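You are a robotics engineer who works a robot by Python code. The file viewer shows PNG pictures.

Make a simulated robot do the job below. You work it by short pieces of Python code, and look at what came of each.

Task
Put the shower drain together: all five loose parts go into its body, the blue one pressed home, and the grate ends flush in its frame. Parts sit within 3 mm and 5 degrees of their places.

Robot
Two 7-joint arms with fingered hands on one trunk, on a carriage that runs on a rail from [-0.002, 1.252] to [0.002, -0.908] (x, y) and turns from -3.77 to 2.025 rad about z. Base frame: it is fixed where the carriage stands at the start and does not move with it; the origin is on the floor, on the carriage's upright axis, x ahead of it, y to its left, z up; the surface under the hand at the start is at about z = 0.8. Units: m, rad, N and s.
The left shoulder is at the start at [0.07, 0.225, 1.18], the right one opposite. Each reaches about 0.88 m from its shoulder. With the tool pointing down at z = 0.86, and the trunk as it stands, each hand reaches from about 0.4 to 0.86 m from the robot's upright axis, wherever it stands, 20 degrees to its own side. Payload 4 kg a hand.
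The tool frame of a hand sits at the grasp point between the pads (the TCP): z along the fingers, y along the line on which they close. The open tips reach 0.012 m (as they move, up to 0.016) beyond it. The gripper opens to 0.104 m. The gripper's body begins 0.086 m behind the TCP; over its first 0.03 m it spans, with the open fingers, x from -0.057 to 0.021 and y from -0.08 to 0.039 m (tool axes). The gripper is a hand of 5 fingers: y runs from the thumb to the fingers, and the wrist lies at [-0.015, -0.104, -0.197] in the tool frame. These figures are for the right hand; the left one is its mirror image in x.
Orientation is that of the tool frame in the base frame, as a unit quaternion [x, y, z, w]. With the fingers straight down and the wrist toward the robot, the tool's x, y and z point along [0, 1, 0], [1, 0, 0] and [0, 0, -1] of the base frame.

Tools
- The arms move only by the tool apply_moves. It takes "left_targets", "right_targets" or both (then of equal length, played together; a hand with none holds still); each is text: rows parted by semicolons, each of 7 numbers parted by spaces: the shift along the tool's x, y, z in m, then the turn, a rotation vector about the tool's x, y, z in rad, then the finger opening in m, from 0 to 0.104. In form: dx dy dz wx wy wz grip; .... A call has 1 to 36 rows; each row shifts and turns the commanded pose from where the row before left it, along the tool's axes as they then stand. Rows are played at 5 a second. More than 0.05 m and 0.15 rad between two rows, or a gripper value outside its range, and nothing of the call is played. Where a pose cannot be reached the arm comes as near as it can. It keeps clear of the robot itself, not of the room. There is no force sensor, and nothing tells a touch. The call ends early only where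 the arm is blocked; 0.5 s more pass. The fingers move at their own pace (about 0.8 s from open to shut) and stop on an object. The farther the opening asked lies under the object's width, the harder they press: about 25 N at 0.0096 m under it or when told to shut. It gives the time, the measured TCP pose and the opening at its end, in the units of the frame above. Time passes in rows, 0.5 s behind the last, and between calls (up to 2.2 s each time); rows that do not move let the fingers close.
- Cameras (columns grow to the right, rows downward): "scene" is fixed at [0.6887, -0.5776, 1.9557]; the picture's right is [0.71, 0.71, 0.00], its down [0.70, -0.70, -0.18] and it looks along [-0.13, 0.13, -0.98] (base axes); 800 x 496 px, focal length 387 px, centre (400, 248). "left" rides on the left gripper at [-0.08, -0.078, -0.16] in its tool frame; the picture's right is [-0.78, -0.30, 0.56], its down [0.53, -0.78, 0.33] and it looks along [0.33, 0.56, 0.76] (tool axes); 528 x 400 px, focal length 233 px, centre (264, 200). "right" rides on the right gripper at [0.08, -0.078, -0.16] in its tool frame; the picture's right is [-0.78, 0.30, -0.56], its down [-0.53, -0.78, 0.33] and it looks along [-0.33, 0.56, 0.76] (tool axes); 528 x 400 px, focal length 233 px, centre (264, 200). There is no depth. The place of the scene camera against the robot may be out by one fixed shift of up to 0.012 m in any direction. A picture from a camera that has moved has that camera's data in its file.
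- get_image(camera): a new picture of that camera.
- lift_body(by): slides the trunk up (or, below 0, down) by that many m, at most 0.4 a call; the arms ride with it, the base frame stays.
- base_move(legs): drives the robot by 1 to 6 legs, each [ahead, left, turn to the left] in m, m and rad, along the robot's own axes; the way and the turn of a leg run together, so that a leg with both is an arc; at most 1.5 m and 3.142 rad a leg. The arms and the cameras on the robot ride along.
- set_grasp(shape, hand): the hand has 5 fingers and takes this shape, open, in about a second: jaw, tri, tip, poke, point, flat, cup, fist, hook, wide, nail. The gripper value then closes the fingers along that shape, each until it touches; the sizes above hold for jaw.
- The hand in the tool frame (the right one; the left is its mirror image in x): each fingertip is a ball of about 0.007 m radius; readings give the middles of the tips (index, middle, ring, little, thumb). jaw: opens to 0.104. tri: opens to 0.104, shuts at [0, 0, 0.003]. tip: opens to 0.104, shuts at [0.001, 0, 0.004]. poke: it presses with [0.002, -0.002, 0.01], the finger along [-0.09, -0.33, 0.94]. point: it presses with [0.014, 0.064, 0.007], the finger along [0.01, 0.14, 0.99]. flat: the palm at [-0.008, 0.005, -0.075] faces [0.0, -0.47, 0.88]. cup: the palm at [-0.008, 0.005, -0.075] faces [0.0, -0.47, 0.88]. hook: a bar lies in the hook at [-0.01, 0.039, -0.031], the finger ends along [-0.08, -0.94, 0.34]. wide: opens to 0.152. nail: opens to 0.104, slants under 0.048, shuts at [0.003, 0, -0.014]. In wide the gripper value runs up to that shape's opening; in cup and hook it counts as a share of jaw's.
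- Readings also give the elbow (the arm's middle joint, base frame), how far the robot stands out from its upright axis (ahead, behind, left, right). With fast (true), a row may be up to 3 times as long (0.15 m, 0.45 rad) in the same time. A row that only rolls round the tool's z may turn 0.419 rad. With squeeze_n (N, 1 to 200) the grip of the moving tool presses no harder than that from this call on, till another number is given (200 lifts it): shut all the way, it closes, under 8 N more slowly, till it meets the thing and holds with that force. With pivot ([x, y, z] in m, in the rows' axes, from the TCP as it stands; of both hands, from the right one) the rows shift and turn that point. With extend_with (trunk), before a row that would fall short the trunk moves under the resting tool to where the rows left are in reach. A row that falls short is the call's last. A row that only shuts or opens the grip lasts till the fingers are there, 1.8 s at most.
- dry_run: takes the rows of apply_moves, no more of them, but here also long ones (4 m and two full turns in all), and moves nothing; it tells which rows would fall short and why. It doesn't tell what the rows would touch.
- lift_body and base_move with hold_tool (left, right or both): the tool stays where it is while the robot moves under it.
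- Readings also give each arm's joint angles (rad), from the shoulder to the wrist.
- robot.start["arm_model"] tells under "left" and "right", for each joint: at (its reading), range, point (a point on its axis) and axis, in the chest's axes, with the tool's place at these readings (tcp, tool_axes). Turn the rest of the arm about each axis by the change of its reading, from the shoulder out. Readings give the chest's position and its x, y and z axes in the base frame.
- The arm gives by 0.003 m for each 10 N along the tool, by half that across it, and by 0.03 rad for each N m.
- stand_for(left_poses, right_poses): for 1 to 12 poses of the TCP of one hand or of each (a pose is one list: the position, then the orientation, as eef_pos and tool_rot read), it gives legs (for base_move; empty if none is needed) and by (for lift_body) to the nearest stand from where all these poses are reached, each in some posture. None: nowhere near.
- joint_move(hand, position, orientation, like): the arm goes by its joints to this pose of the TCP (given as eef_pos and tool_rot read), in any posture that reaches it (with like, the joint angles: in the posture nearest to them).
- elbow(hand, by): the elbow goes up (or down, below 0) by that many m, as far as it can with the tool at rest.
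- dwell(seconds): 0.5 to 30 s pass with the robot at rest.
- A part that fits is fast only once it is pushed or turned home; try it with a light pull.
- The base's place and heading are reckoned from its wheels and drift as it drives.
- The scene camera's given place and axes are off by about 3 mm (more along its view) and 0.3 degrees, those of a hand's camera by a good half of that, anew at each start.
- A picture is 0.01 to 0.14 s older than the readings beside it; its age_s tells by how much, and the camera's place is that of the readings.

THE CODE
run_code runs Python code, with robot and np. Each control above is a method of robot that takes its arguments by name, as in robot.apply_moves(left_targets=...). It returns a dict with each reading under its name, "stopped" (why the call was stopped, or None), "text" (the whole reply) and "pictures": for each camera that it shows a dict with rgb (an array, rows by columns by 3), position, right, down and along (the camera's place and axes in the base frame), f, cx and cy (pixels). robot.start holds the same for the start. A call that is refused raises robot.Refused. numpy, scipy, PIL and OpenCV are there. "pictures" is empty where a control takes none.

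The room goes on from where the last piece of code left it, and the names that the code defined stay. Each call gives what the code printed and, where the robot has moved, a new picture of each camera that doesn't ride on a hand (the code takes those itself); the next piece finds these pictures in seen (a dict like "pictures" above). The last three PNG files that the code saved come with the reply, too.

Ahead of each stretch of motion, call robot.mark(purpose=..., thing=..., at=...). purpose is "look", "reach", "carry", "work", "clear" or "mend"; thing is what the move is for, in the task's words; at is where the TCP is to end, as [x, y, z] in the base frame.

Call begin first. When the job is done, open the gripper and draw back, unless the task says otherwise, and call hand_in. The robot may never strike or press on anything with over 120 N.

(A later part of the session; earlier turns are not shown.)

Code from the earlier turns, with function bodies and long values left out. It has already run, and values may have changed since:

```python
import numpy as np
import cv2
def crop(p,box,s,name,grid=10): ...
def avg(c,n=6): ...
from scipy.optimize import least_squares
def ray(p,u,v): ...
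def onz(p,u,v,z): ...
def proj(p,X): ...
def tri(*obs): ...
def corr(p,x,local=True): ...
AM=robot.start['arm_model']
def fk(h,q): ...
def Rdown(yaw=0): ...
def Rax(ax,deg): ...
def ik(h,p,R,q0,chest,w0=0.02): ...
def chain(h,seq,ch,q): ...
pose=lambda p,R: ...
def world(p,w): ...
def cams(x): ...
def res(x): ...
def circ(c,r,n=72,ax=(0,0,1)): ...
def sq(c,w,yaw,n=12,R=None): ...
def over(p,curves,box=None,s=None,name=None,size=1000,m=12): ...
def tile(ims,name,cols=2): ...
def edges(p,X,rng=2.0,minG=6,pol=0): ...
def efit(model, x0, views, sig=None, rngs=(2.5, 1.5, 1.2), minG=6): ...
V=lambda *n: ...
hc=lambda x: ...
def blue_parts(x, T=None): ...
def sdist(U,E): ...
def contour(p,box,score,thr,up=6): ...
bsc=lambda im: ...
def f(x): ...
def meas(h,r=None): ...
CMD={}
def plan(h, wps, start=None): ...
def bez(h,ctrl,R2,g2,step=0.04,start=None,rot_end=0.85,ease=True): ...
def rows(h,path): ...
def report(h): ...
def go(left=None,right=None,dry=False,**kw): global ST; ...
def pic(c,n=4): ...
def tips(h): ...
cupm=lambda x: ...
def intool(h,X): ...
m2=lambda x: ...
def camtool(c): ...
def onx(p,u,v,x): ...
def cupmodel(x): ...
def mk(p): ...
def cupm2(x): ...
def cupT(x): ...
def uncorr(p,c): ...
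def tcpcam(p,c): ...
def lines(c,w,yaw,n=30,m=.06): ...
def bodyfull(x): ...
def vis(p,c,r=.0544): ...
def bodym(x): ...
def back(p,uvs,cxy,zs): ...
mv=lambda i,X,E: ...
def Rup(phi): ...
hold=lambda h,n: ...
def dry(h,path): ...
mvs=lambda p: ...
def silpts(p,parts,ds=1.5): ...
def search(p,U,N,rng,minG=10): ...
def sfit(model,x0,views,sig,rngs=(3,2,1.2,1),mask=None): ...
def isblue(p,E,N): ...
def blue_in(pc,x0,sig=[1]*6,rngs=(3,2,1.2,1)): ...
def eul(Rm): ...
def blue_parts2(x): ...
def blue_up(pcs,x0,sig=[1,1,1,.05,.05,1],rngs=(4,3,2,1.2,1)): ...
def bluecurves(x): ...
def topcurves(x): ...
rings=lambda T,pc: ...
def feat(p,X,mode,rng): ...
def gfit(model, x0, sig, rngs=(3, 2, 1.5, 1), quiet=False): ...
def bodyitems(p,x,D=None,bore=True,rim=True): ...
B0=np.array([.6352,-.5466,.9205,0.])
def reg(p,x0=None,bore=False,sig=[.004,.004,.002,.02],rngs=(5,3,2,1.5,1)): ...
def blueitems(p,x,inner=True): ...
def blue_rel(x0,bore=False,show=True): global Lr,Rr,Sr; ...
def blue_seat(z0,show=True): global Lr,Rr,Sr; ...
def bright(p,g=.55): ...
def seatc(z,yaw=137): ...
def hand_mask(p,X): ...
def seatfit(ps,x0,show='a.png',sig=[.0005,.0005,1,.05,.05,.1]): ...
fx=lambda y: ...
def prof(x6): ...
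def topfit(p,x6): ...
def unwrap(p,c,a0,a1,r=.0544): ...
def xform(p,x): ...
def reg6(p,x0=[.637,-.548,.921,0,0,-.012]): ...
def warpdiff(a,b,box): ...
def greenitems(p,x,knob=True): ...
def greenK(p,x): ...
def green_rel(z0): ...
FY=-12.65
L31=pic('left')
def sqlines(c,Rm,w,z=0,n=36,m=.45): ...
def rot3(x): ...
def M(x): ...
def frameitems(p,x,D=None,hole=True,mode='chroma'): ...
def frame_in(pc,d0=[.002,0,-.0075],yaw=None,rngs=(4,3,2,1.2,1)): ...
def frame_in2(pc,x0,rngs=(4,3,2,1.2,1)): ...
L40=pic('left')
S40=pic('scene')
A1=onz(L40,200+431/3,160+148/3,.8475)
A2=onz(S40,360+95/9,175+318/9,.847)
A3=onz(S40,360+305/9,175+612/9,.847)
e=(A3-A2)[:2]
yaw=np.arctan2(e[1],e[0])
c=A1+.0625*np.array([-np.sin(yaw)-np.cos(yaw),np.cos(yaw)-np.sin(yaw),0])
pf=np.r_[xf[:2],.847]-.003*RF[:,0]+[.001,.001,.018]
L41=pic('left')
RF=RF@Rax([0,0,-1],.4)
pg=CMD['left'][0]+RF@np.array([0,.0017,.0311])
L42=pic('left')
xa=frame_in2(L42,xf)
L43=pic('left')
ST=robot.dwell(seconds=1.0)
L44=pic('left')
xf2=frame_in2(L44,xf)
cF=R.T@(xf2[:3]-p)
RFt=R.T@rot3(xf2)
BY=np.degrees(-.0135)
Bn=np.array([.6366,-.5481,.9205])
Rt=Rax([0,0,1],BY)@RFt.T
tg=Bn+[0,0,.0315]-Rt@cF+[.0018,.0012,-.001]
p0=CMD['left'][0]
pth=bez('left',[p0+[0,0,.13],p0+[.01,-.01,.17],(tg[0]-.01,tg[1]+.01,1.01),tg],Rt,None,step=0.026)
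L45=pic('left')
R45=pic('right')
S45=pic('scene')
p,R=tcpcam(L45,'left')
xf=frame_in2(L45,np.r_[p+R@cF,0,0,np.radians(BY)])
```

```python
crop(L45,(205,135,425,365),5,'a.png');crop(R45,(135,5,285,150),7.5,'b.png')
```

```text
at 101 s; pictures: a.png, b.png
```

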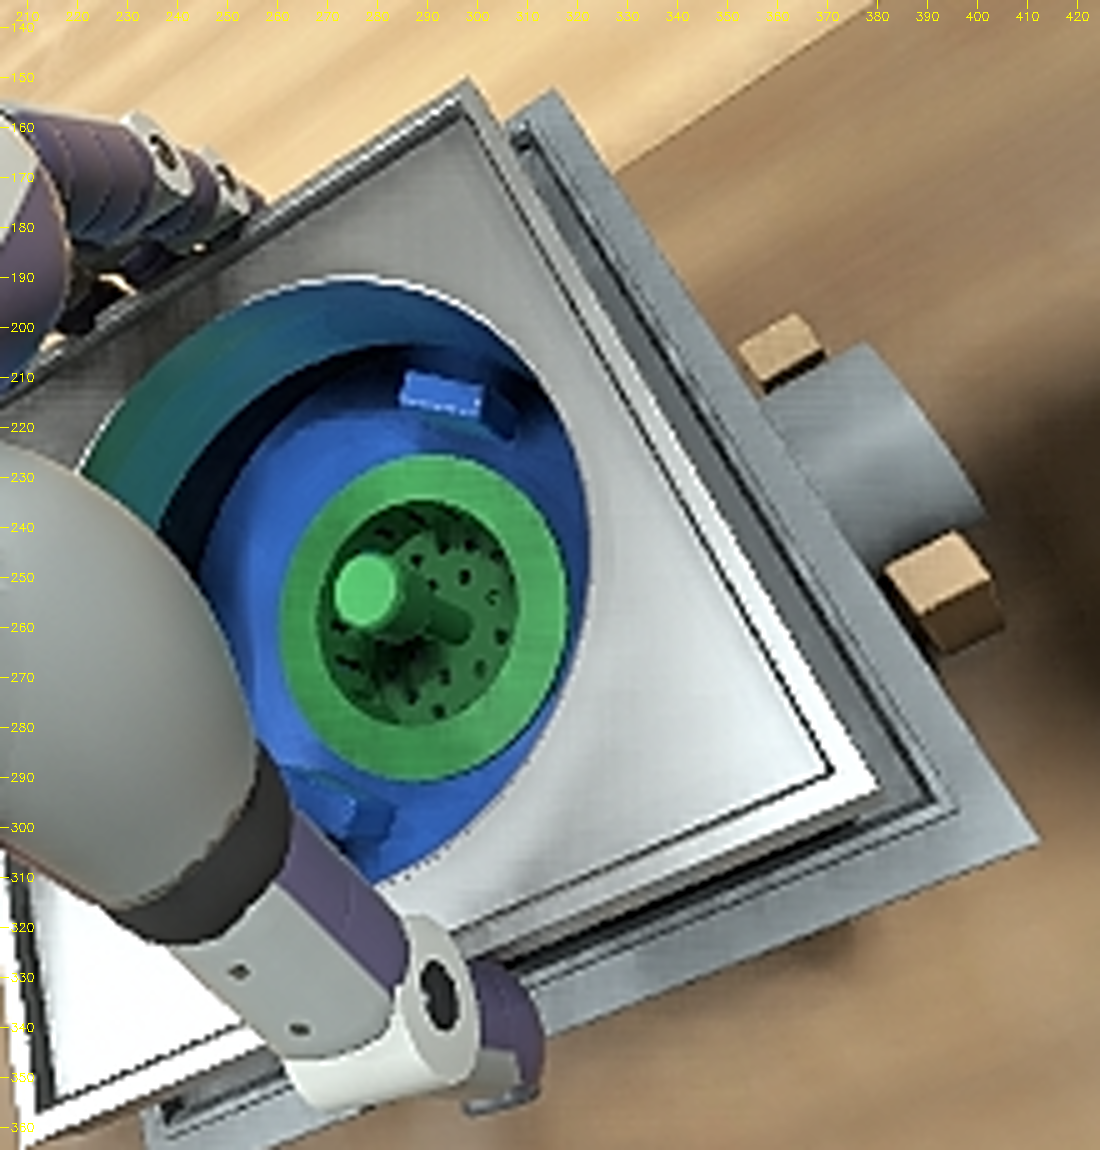

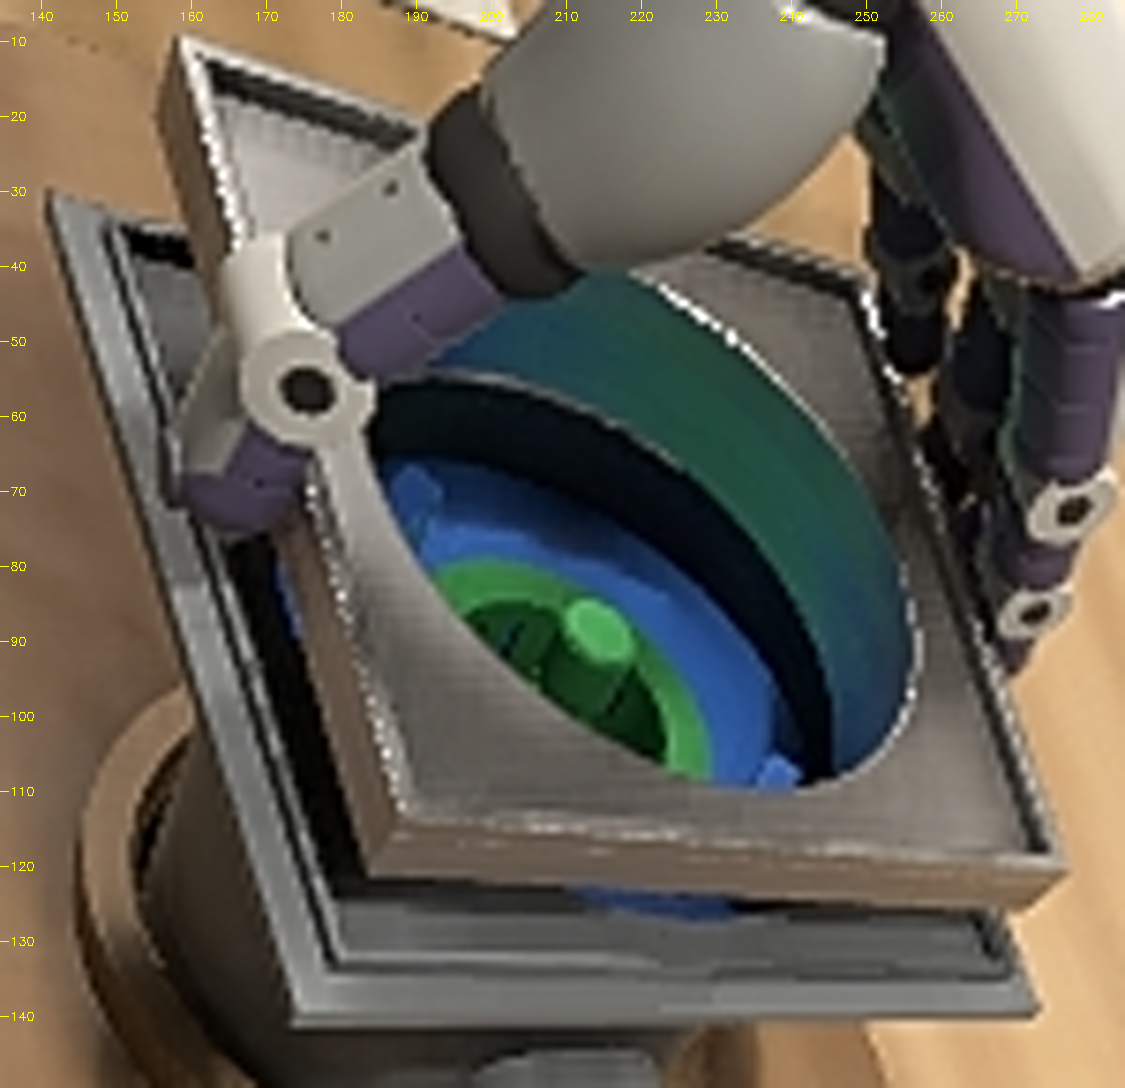

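```python
GREL=np.r_[B0[:3]+[-.0006,.0006,-.0154],0,0]
def reg2(p,x0,sig,green=True,sides=(2,3),rngs=(4,3,2,1.5,1)):
    def M(x):
        q=xform(p,np.r_[x[:3],0,0,x[3]]);it=bodyitems(q,B0,rim=False,bore=False);o=[it[i] for i in sides]
        if green:o+=[(q,X,'green') for _,X,_ in greenK(q,GREL)]
        return o
    x=gfit(M,x0,sig,rngs=rngs);print('  body',x);return xform(p,np.r_[x[:3],0,0,x[3]])
Lr=reg2(L45,[.637,-.548,.9205,-.012],[.004,.004,.004,.01]);Rr=reg2(R45,[.6367,-.5482,.9213,-.0147],[.002,.002,.0007,.003])
cl=lambda u,v:np.array([205+u/5,135+v/5]);cr=lambda u,v:np.array([135+u/7.5,5+v/7.5])
for q,k,uv in((Lr,(1,-1),cl(552,88)),(Lr,(-1,-1),cl(1040,843)),(Rr,(-1,1),cr(47,186)),(Rr,(-1,-1),cr(293,1020)),(Rr,(1,-1),cr(1040,1010))):print(k,proj(q,B0[:3]+[k[0]*.072,k[1]*.072,0])-uv)
PT=[(Lr,(1,-1,0),cl(468,76)),(Lr,(-1,-1,0),cl(883,788)),(Lr,(-1,1,0),cl(20,1152)),(Rr,(-1,1,0),cr(178,33)),(Rr,(1,-1,0),cr(1068,873)),(Rr,(-1,-1,0),cr(397,825)),(Rr,(-1,-1,1),cr(369,877)),(Rr,(1,-1,1),cr(1018,910)),(Rr,(-1,1,1),cr(155,115))]
f=lambda x:np.concatenate([proj(q,x[:3]+rot3(x)@[k[0]*x[6]/2,k[1]*x[6]/2,-k[2]*x[7]])-uv for q,k,uv in PT])
so=least_squares(f,np.r_[B0[:2],.951,.05,0,0,.125,.0125],loss='soft_l1',f_scale=.5);x=so.x;print('rel',x[:3]-B0[:3],np.degrees(x[3:6]),x[6:],so.fun.round(1))
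FW,FH=x[6:];xfr=x[:6]
def fitems(q,x,hole=True):
    Rm=rot3(x);return [(q,X,'edge') for X in sqlines(x[:3],Rm,FW)]+([(q,circ(x[:3]-Rm[:,2]*.004,.0489,120,Rm[:,2]),'edge')] if hole else [])
xe=gfit(lambda x:fitems(Lr,x)+fitems(Rr,x),xfr,[1,1,1,.1,.1,.1],rngs=(1.5,1.2,1));print('edges rel',xe[:3]-B0[:3],np.degrees(xe[3:6]))
print('collar bottom centre rel',xfr[:3]-rot3(xfr)[:,2]*.025-B0[:3])
tile([over(q,[i[1] for i in fitems(q,xe)+bodyitems(q,B0,rim=False,bore=False)],size=800) for q in(Lr,Rr)],'a.png')
```

```text
n 259 med px 0.132
  body [ 0.6378 -0.5479  0.9184 -0.011 ]
  n 149 med px 0.12
  body [ 0.6371 -0.548   0.9208 -0.0134]
(1, -1) [0.6378 0.128 ]
(-1, -1) [ 0.4277 -0.2471]
(-1, 1) [0.1128 0.8677]
(-1, -1) [ 0.3566 -1.1371]
(1, -1) [0.0164 0.3549]
rel [-0.0012  0.0003  0.034 ] [4.207  0.0354 0.0049] [0.1236 0.0142] [-0.1  0.4 -0.   0.1  0.9 -0.3 -0.1 -0.8  0.3 -0.2  0.4 -0.2 -0.3  0.3  0.5  0.3 -0.  -0.2]
  n 366 med px 0.198
edges rel [-0.0007  0.0006  0.0329] [ 3.1989  0.0971 -0.2256]
collar bottom centre rel [-0.0012  0.0022  0.0091]
at 101 s; pictures: a.png
```

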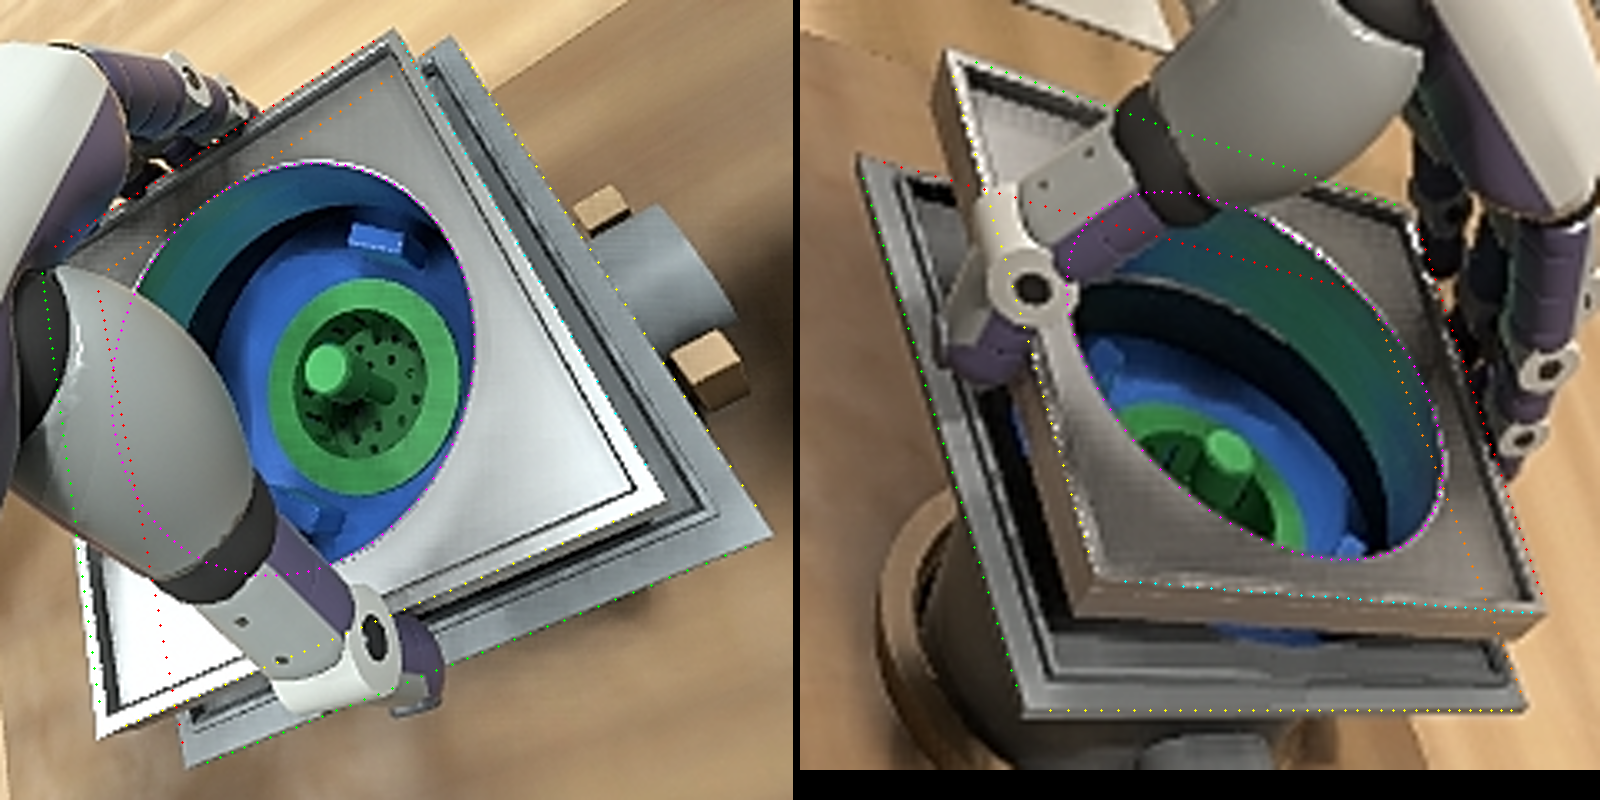

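```python
p0,R0_,_=CMD['left'];cw=p0+R0_@np.array([.0031,-.0014,-.0103]);dR=Rax([0,0,1],.1)@Rax([1,0,0],-4.0)
R1_=dR@R0_;p1=cw+[.001,-.0005,0]+dR@(p0-cw)
go(left=plan('left',[(p1+[0,0,-.003],R1_,None,2),(p1+[0,0,-.0145],None,None,3)]))
L46=pic('left');R46=pic('right')
Lr=reg2(L46,[.637,-.548,.9205,-.012],[.004,.004,.004,.01]);Rr=reg2(R46,[.6367,-.5482,.9213,-.0147],[.002,.002,.0007,.003])
xe=gfit(lambda x:fitems(Lr,x)+fitems(Rr,x),np.r_[B0[:2],B0[2]+.019,0,0,0],[1,1,1,.1,.1,.1],rngs=(2.5,1.5,1.2,1));print('edges rel',xe[:3]-B0[:3],np.degrees(xe[3:6]))
tile([over(q,[i[1] for i in fitems(q,xe)+bodyitems(q,B0,rim=False,bore=False)],size=900) for q in(Lr,Rr)],'a.png')
```

```text
t 102.4 rows 5 stopped None chest [0.0003, -0.4501, 1.1819]
["left joints allow a turn about the tool's z of: [0.873, -1.047]"]
left pos [ 0.6383 -0.5518  0.9277] err mm [-1.5 -0.1  2.2] rot err deg [ 0.19 -0.3  -0.02] grip 0.1223 q [1.48, 0.091, -1.635, 1.328, -2.285, 1.211, -1.709] elbow [0.4156, -0.2161, 1.149] 
  tips [[-0.0077, 0.0658, -0.0006], [0.0108, 0.0656, 0.0], [0.027, 0.066, -0.003], [0.0434, 0.0579, -0.0195], [0.0001, -0.0709, -0.005]]
  n 262 med px 0.131
  body [ 0.6377 -0.5484  0.9195 -0.0105]
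  n 193 med px 0.13
  body [ 0.6373 -0.5477  0.9204 -0.0139]
  n 362 med px 0.221
edges rel [-0.0006 -0.0011  0.0182] [ 0.6674  0.0984 -0.4073]
at 102 s; pictures: scene, a.png
```

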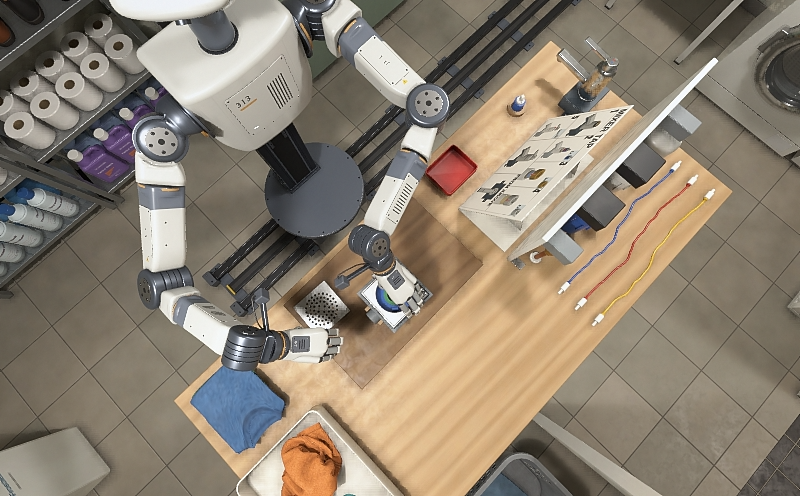

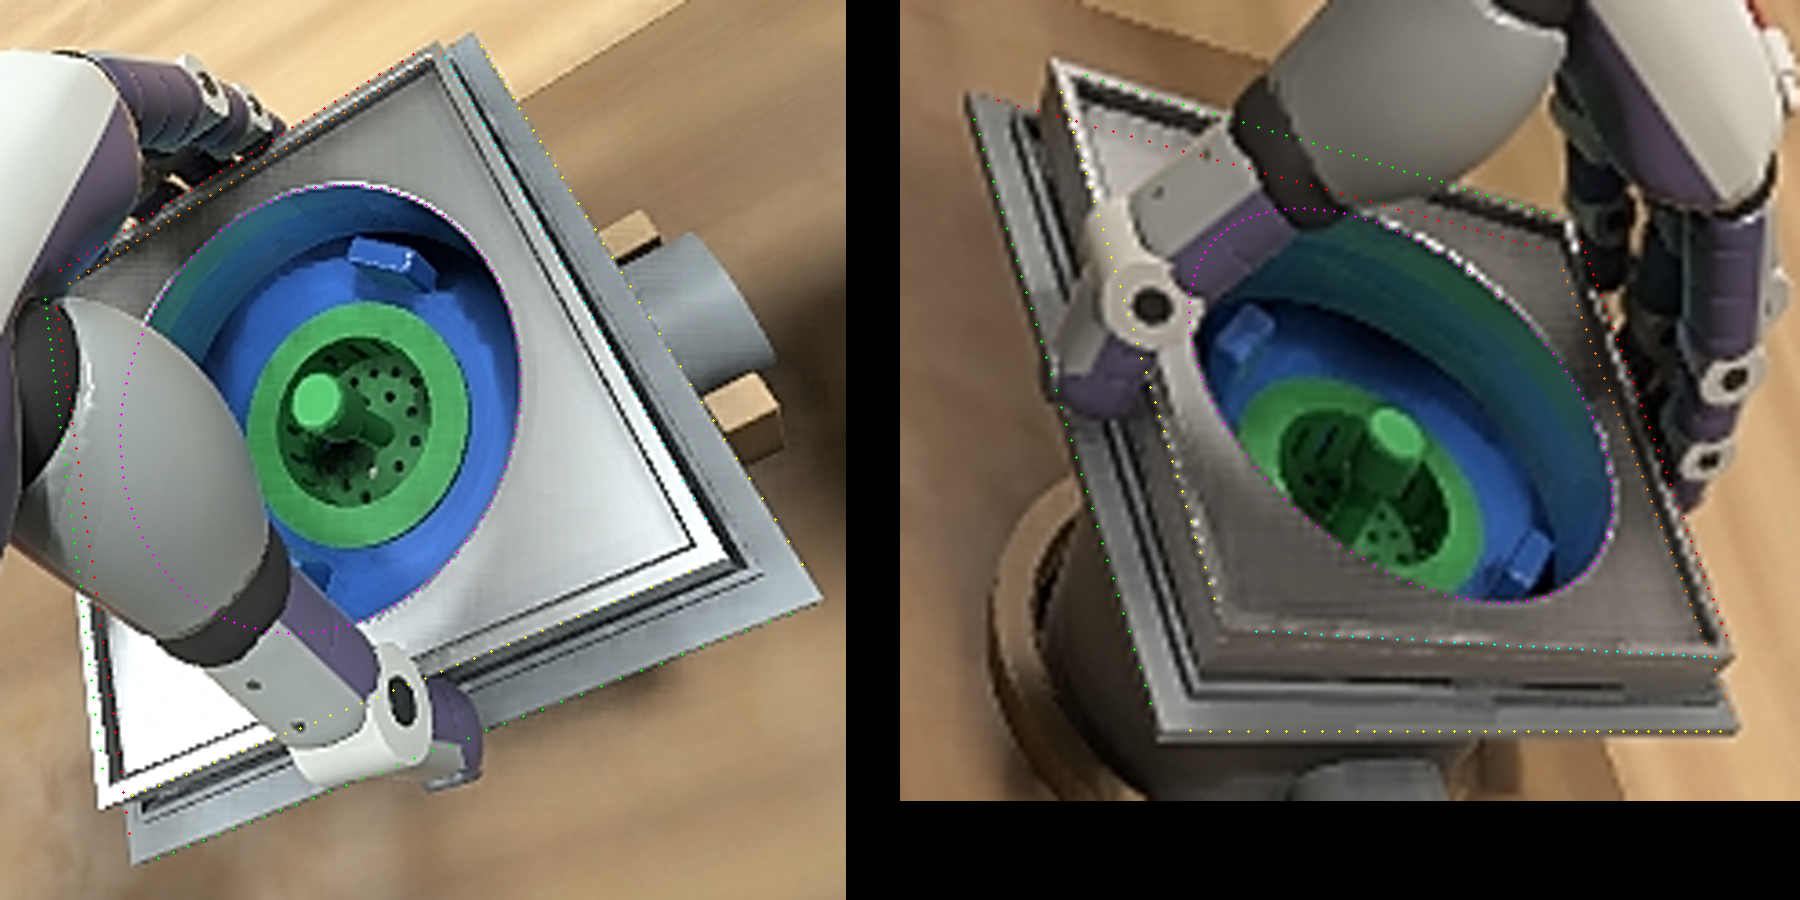

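```python
p0,R0_,_=CMD['left']
go(left=plan('left',[(p0+[.0005,.0009,-.0028],Rax([0,0,1],.3)@R0_,None,2),(None,None,0.136,1),(None,None,None,1)]))
L47=pic('left');R47=pic('right')
Lr=reg2(L47,[.637,-.548,.9205,-.012],[.004,.004,.004,.01]);Rr=reg2(R47,[.6367,-.5482,.9213,-.0147],[.002,.002,.0007,.003])
xe=gfit(lambda x:fitems(Lr,x)+fitems(Rr,x),np.r_[B0[:2],B0[2]+.0142,0,0,0],[1,1,1,.1,.1,.1],rngs=(2.5,1.5,1.2,1));print('edges rel',xe[:3]-B0[:3],np.degrees(xe[3:6]))
tile([over(q,[i[1] for i in fitems(q,xe)+bodyitems(q,B0,rim=False,bore=False)],size=900) for q in(Lr,Rr)],'a.png')
```

```text
t 104.0 rows 4 stopped None chest [0.0004, -0.4502, 1.1818]
["left joints allow a turn about the tool's z of: [0.873, -1.047]"]
left pos [ 0.639  -0.5521  0.9243] err mm [-1.3 -1.3  1.6] rot err deg [0.11 0.13 0.14] grip 0.1399 q [1.477, 0.091, -1.635, 1.323, -2.278, 1.213, -1.709] elbow [0.4124, -0.2192, 1.1501] 
  tips [[-0.006, 0.0738, -0.0087], [0.0101, 0.0739, -0.0073], [0.0268, 0.0758, -0.0101], [0.042, 0.07, -0.0295], [-0.0005, -0.0756, -0.0075]]
  n 268 med px 0.128
  body [ 0.6365 -0.548   0.92   -0.0084]
  n 209 med px 0.129
  body [ 0.6374 -0.5475  0.9202 -0.014 ]
  n 388 med px 0.231
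edges rel [-0.0002 -0.0006  0.0137] [-0.0395 -0.4863  0.3699]
at 104 s; pictures: scene, a.png
```

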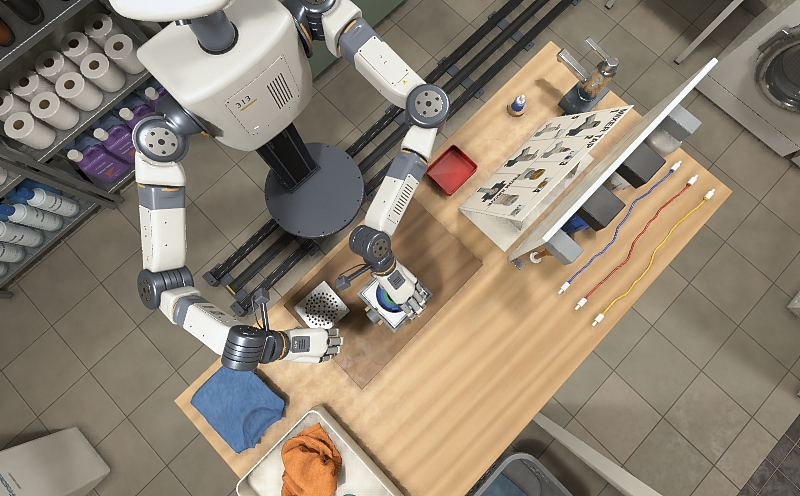

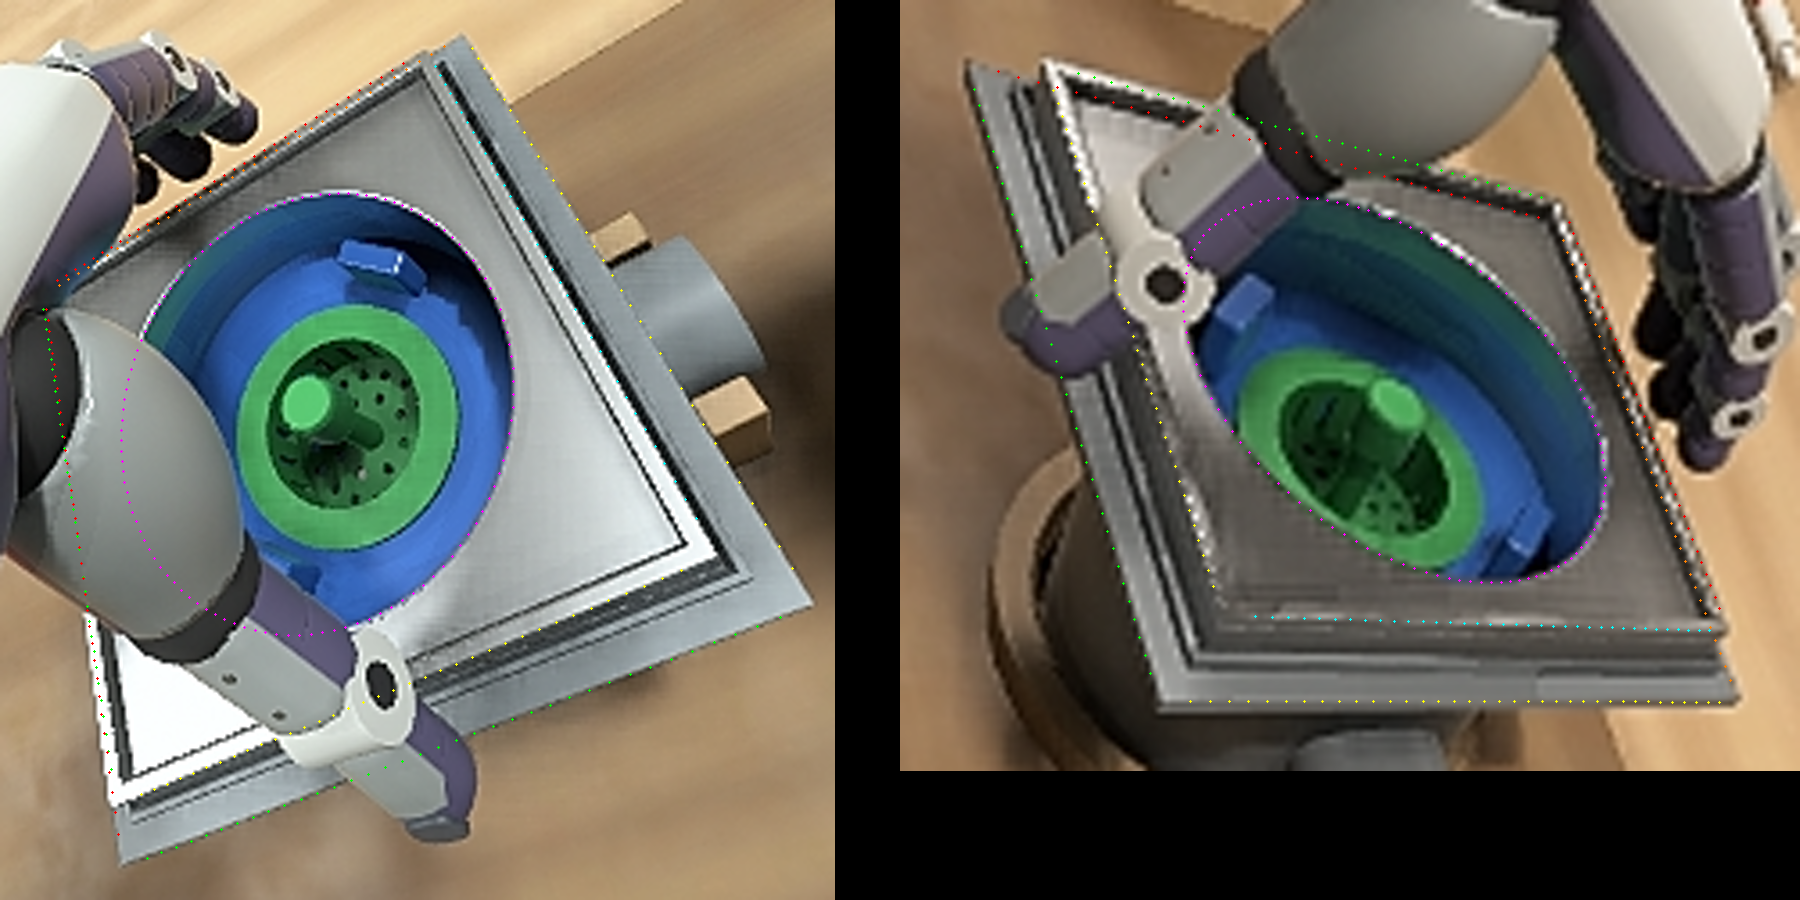

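```python
robot.mark(purpose="clear",thing="frame",at=[0.62,-0.385,1.0])
p0=CMD['left'][0]
l1=plan('left',[(p0+[0,0,.02],None,None,1)])
l2=bez('left',[p0+[0,0,.075],(0.625,-0.46,1.01),(0.62,-0.385,1.0)],Rdown(-35),None,start=l1[-1],step=0.035)
print(dry('left',l1+l2));go(left=l1+l2)
L48=pic('left');R48=pic('right');S48=pic('scene')
crop(L48,(0,0,528,400),2,'l.png',50);crop(bright(L31,.7),(450,20,528,150),8,'a.png');crop(bright(R48,.7),(55,195,210,345),7,'b.png')
```

```text
every row is in reach
t 106.1 rows 8 stopped None chest [0.0004, -0.4503, 1.1818]
["left joints allow a turn about the tool's z of: [0.175, -2.793]"]
left pos [ 0.6205 -0.3846  1.0013] err mm [0.5 0.4 1.3] rot err deg [-0.05  0.1  -0.23] grip 0.1397 q [1.583, 0.625, -1.539, 1.649, -1.85, 1.025, -2.641] elbow [0.3615, -0.0457, 1.1846] 
  tips [[-0.006, 0.0738, -0.0087], [0.0101, 0.0739, -0.0073], [0.0268, 0.0758, -0.0101], [0.0442, 0.0702, -0.0285], [-0.0005, -0.0756, -0.0075]]
at 106 s; pictures: scene, l.png, a.png, b.png
```

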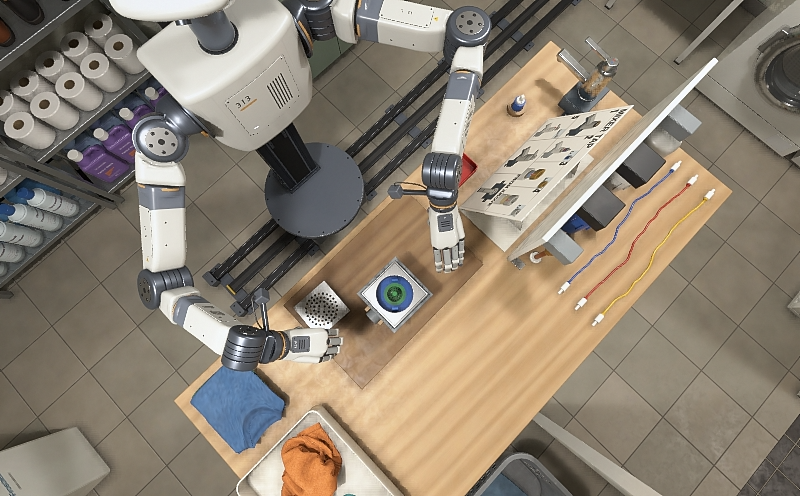

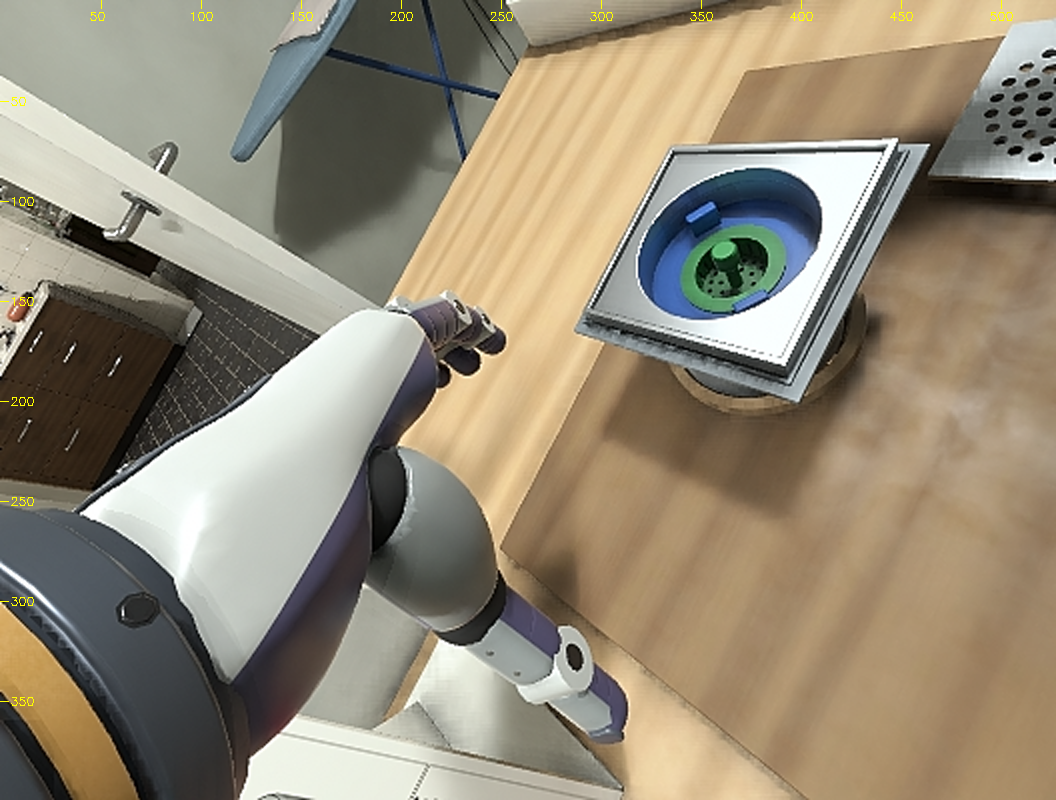

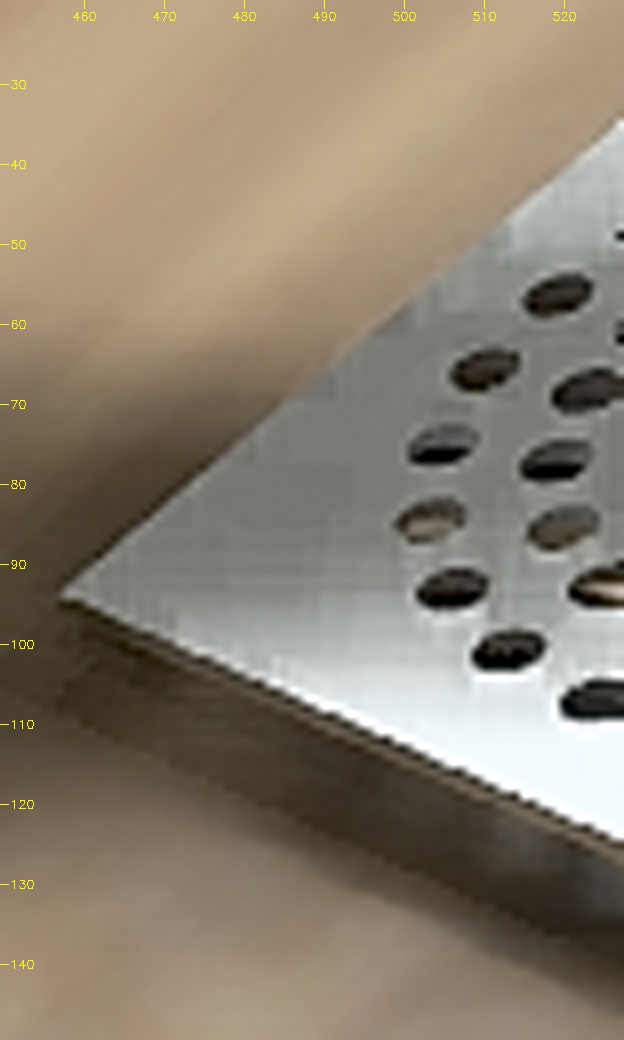

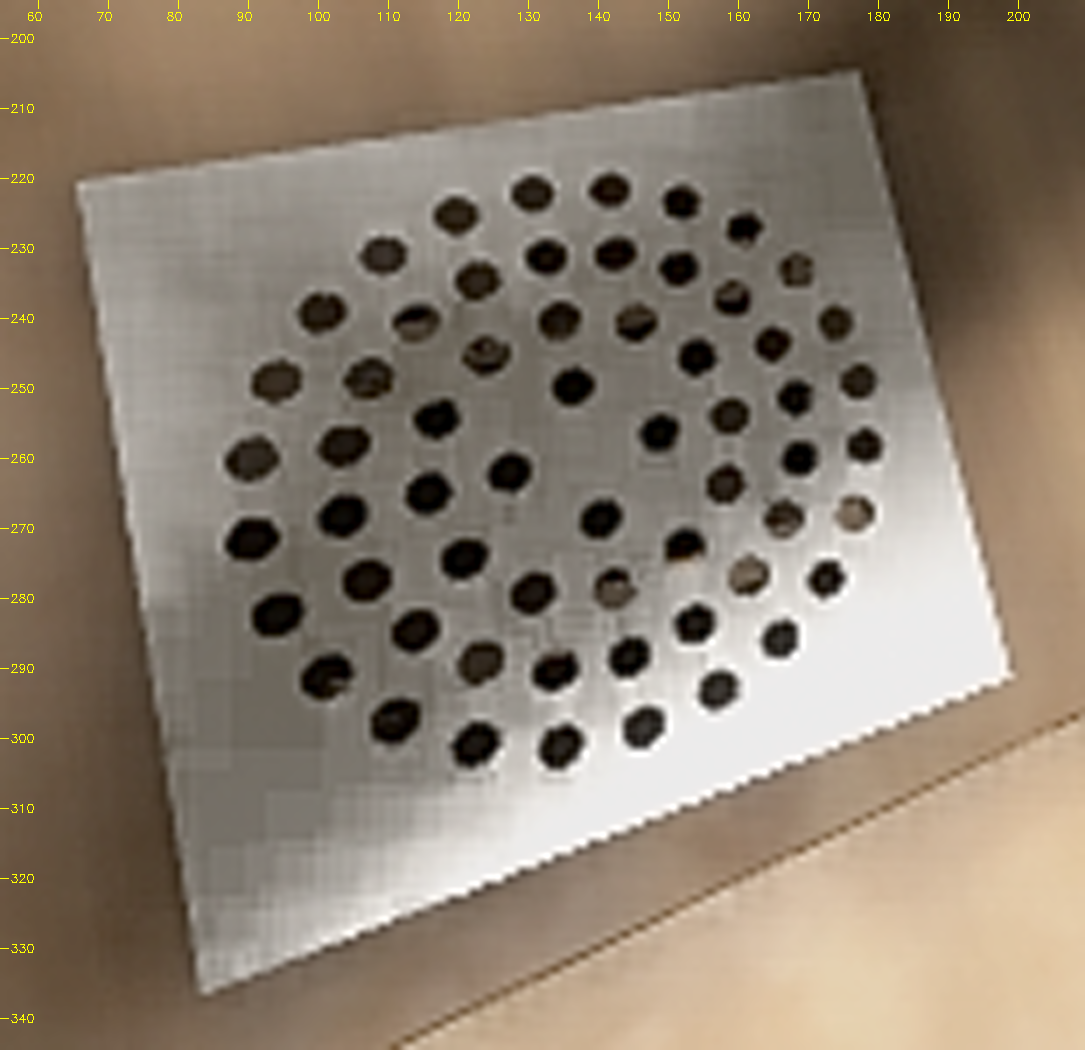

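```python
import inspect
print(CMD)
S50=pic('scene'); L50=pic('left'); R50=pic('right')
from PIL import Image
Image.fromarray(np.clip(S50['rgb'],0,255).astype(np.uint8)).resize((1600,992),Image.LANCZOS).save('s50.png')
Image.fromarray(np.clip(L50['rgb'],0,255).astype(np.uint8)).resize((1056,800),Image.LANCZOS).save('l50.png')
Image.fromarray(np.clip(R50['rgb'],0,255).astype(np.uint8)).resize((1056,800),Image.LANCZOS).save('r50.png')
```

```text
{'left': [array([ 0.62 , -0.385,  1.   ]), array([[ 0.5736,  0.8192, -0.    ],
       [ 0.8192, -0.5736, -0.    ],
       [-0.    , -0.    , -1.    ]]), np.float64(0.136)], 'right': [array([ 0.58, -0.75,  0.98]), array([[-0.7071,  0.7071,  0.    ],
       [ 0.7071,  0.7071, -0.    ],
       [-0.    , -0.    , -1.    ]]), np.float64(0.06)]}
at 106 s; pictures: s50.png, l50.png, r50.png
```

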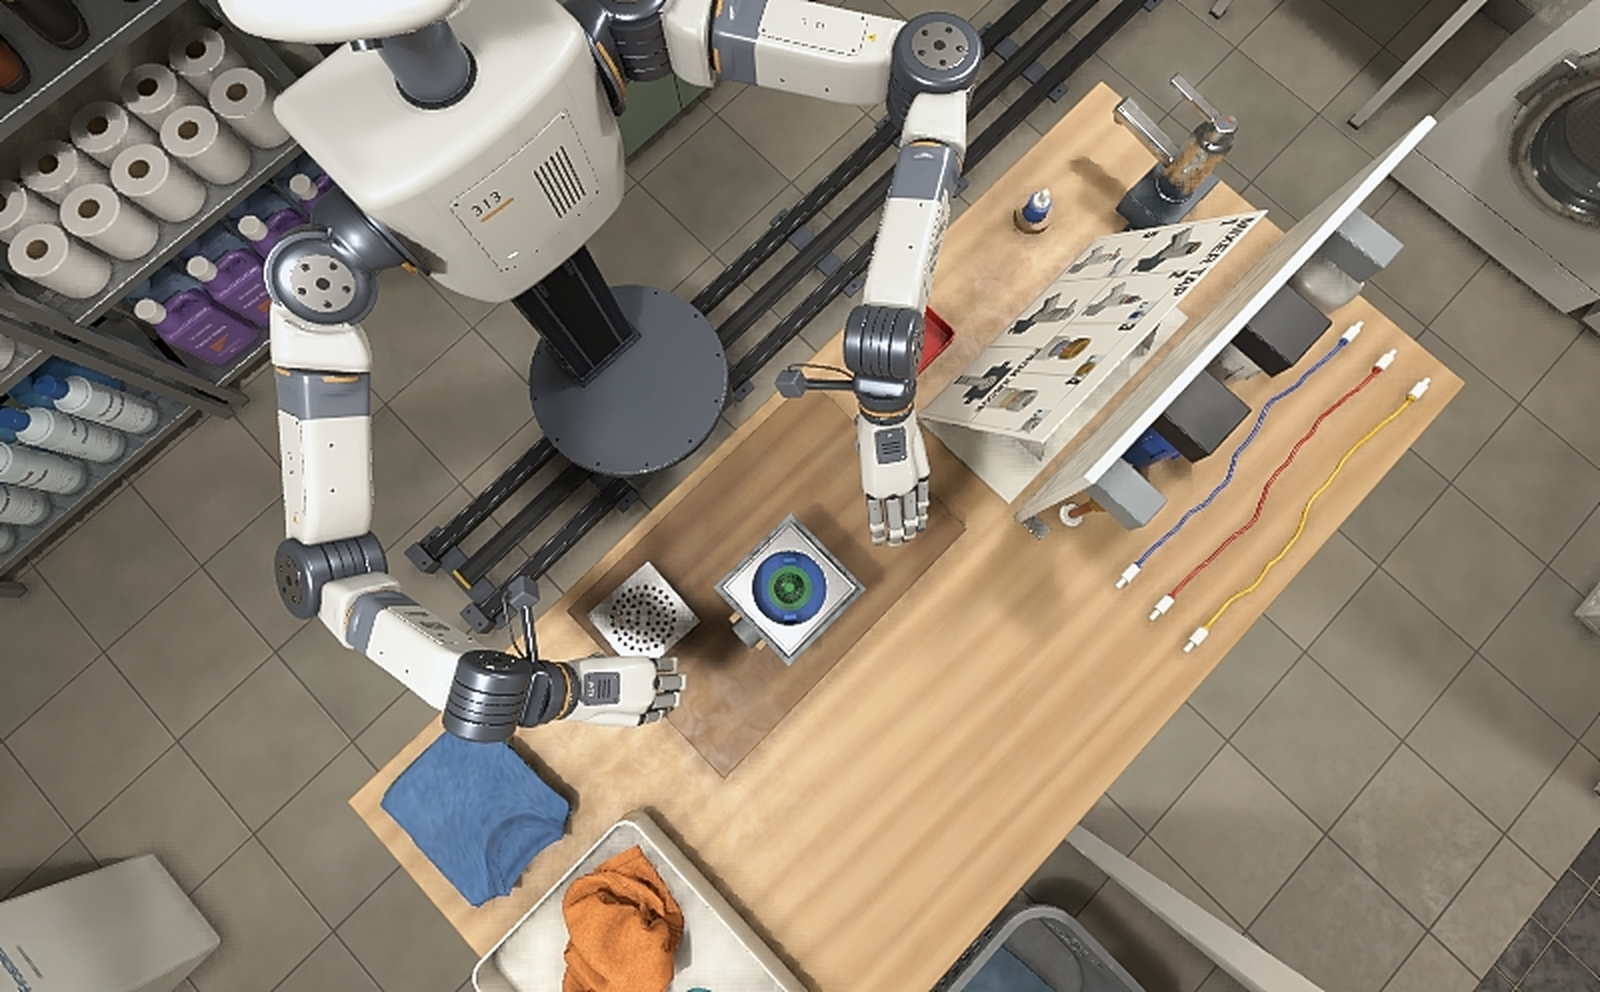

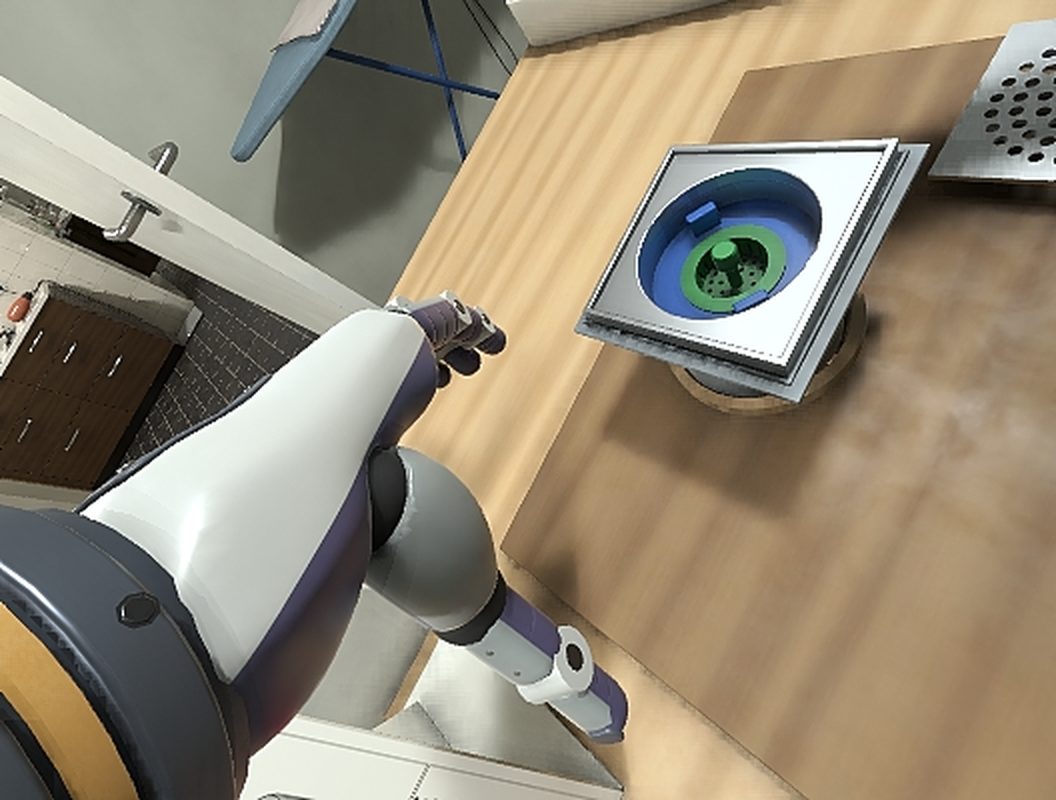

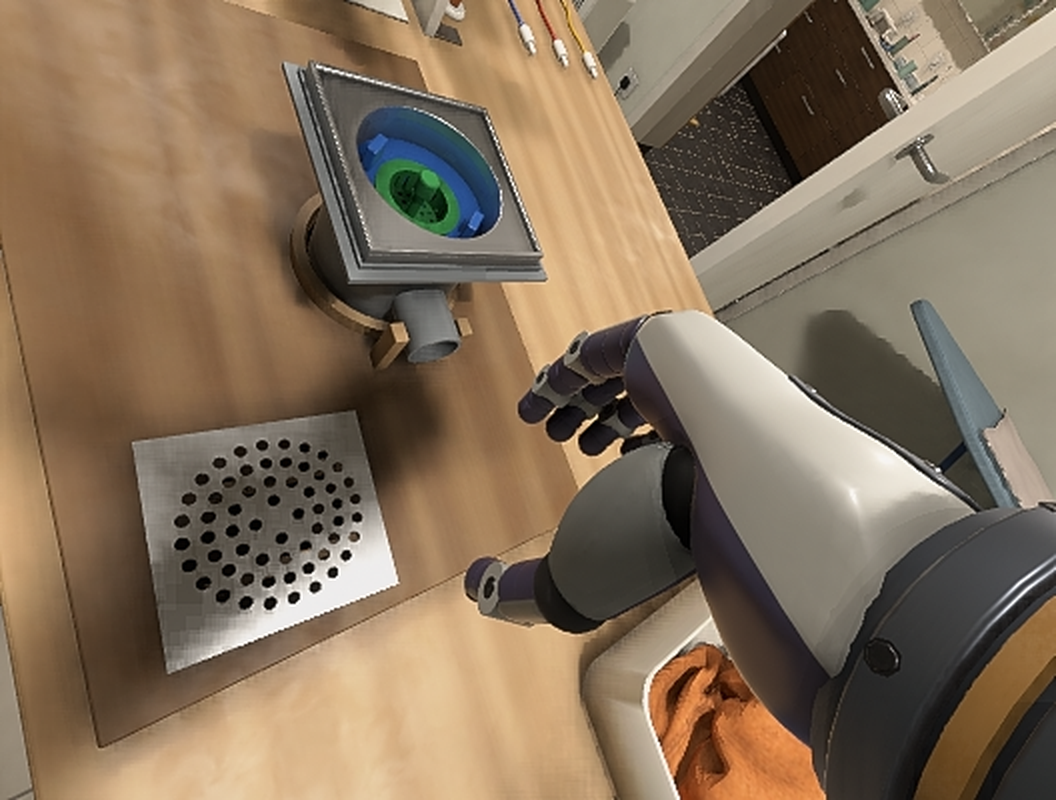

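```python
report('right')
GC=np.array([.5162,-.7216,.8386]);GY=-2.85
for yaw in (GY,GY+90):
    R=Rdown(yaw);Rb=Rdown(yaw+2.4)
    path=bez('right',[[GC[0],GC[1],.96],[GC[0],GC[1],.88]],R,0.1)
    st=path[-1]
    path+=plan('right',[([GC[0],GC[1],.835],None,None,.03),([GC[0],GC[1],.965],None,None,.045),([.637,-.548,.965],Rb,None,.045),([.637,-.548,.94],None,None,.03)],start=st)
    print(yaw,len(path),robot.dry_run(right_targets=rows('right',path))['text'][:600])
```

```text
right pos [ 0.5824 -0.7503  0.9805] err mm [ 2.4 -0.3  0.5] rot err deg [ 0.15  0.06 -0.13] grip 0.0604 q [0.798, 0.826, -0.408, 1.646, 1.293, -1.478, -0.361] elbow [0.2469, -0.9226, 1.0284] 
  tips [[0.0058, 0.0372, 0.0038], [-0.0106, 0.0381, 0.0041], [-0.0276, 0.0389, 0.0006], [-0.0429, 0.0388, -0.0114], [-0.0003, -0.0377, 0.0036]]
-2.85 20 every row is in reach
right fingertips at the last pose, as now bent (base frame): [[0.674, -0.543, 0.936], [0.675, -0.56, 0.936], [0.675, -0.576, 0.94], [0.676, -0.592, 0.952], [0.599, -0.548, 0.937]]
87.15 19 every row is in reach
right fingertips at the last pose, as now bent (base frame): [[0.632, -0.512, 0.936], [0.649, -0.511, 0.936], [0.665, -0.511, 0.94], [0.681, -0.51, 0.952], [0.637, -0.587, 0.937]]
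at 106 s; pictures: scene
```

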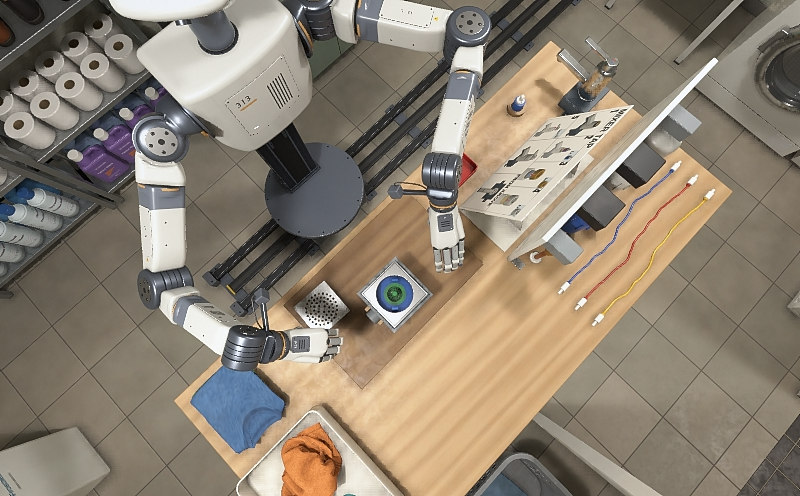

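```python
print(ST['chest position'],AM['right']['range'])
chest=np.array(ST['chest position'])
q0=np.array(ST['right_joint angles'])
print(fk('right',q0)[0]+chest)
for yaw in (GY,GY+90):
    q=q0.copy()
    for P,y in(([GC[0],GC[1],.90],yaw),([GC[0],GC[1],.835],yaw),([GC[0],GC[1],.965],yaw),([.637,-.548,.94],yaw+2.4)):
        q,e1,e2=ik('right',np.array(P),Rdown(y),q,chest)
        print(yaw,P,q.round(2),round(e1,4),round(e2,4),(np.array(fk('right',q)[2])+chest).round(3)[[3,5]] if True else '')
a=crop(L50,(440,0,528,110),8,'a.png');b=crop(R50,(55,190,215,350),6,'b.png')
```

```text
[0.0004, -0.4503, 1.1818] [[-1.15192, 2.96706], [-0.40143, 2.56563], [-2.56563, 2.56563], [0.03491, 2.51327], [-2.86234, 2.86234], [-2.00713, 2.00713], [-3.00197, 3.00197]]
[ 0.5853 -0.7452  0.9802]
-2.85 [np.float64(0.5162), np.float64(-0.7216), 0.9] [ 0.36  0.7  -0.28  2.13  0.51 -1.6   0.59] 0.0 0.0001 [[ 0.18  -0.89   0.941]
 [ 0.411 -0.731  1.097]]
-2.85 [np.float64(0.5162), np.float64(-0.7216), 0.835] [ 0.23  0.68 -0.32  2.05  0.42 -1.42  0.59] 0.0 0.0 [[ 0.151 -0.885  0.926]
 [ 0.411 -0.731  1.032]]
-2.85 [np.float64(0.5162), np.float64(-0.7216), 0.965] [ 0.52  0.7  -0.26  2.16  0.61 -1.77  0.6 ] 0.0 0.0 [[ 0.217 -0.891  0.963]
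 [ 0.411 -0.731  1.162]]
-2.85 [0.637, -0.548, 0.94] [ 0.84  0.24 -0.63  1.65  0.31 -1.66  0.64] 0.0 0.0 [[ 0.329 -0.746  0.972]
 [ 0.532 -0.562  1.137]]
87.15 [np.float64(0.5162), np.float64(-0.7216), 0.9] [ 0.66  0.8  -0.43  1.61  1.55 -1.62 -1.06] 0.0 0.0 [[ 0.233 -0.913  1.   ]
 [ 0.526 -0.827  1.097]]
87.15 [np.float64(0.5162), np.float64(-0.7216), 0.835] [ 0.57  0.77 -0.46  1.54  1.5  -1.53 -1.17] 0.0 0.0 [[ 0.22  -0.906  0.98 ]
 [ 0.526 -0.827  1.032]]
87.15 [np.float64(0.5162), np.float64(-0.7216), 0.965] [ 0.78  0.81 -0.42  1.64  1.61 -1.72 -0.96] 0.0 0.0 [[ 0.251 -0.917  1.024]
 [ 0.526 -0.827  1.162]]
87.15 [0.637, -0.548, 0.94] [ 1.09  0.31 -0.68  1.1   1.36 -1.6  -1.02] 0.0 0.0 [[ 0.367 -0.768  1.043]
 [ 0.651 -0.653  1.137]]
at 106 s; pictures: a.png, b.png
```

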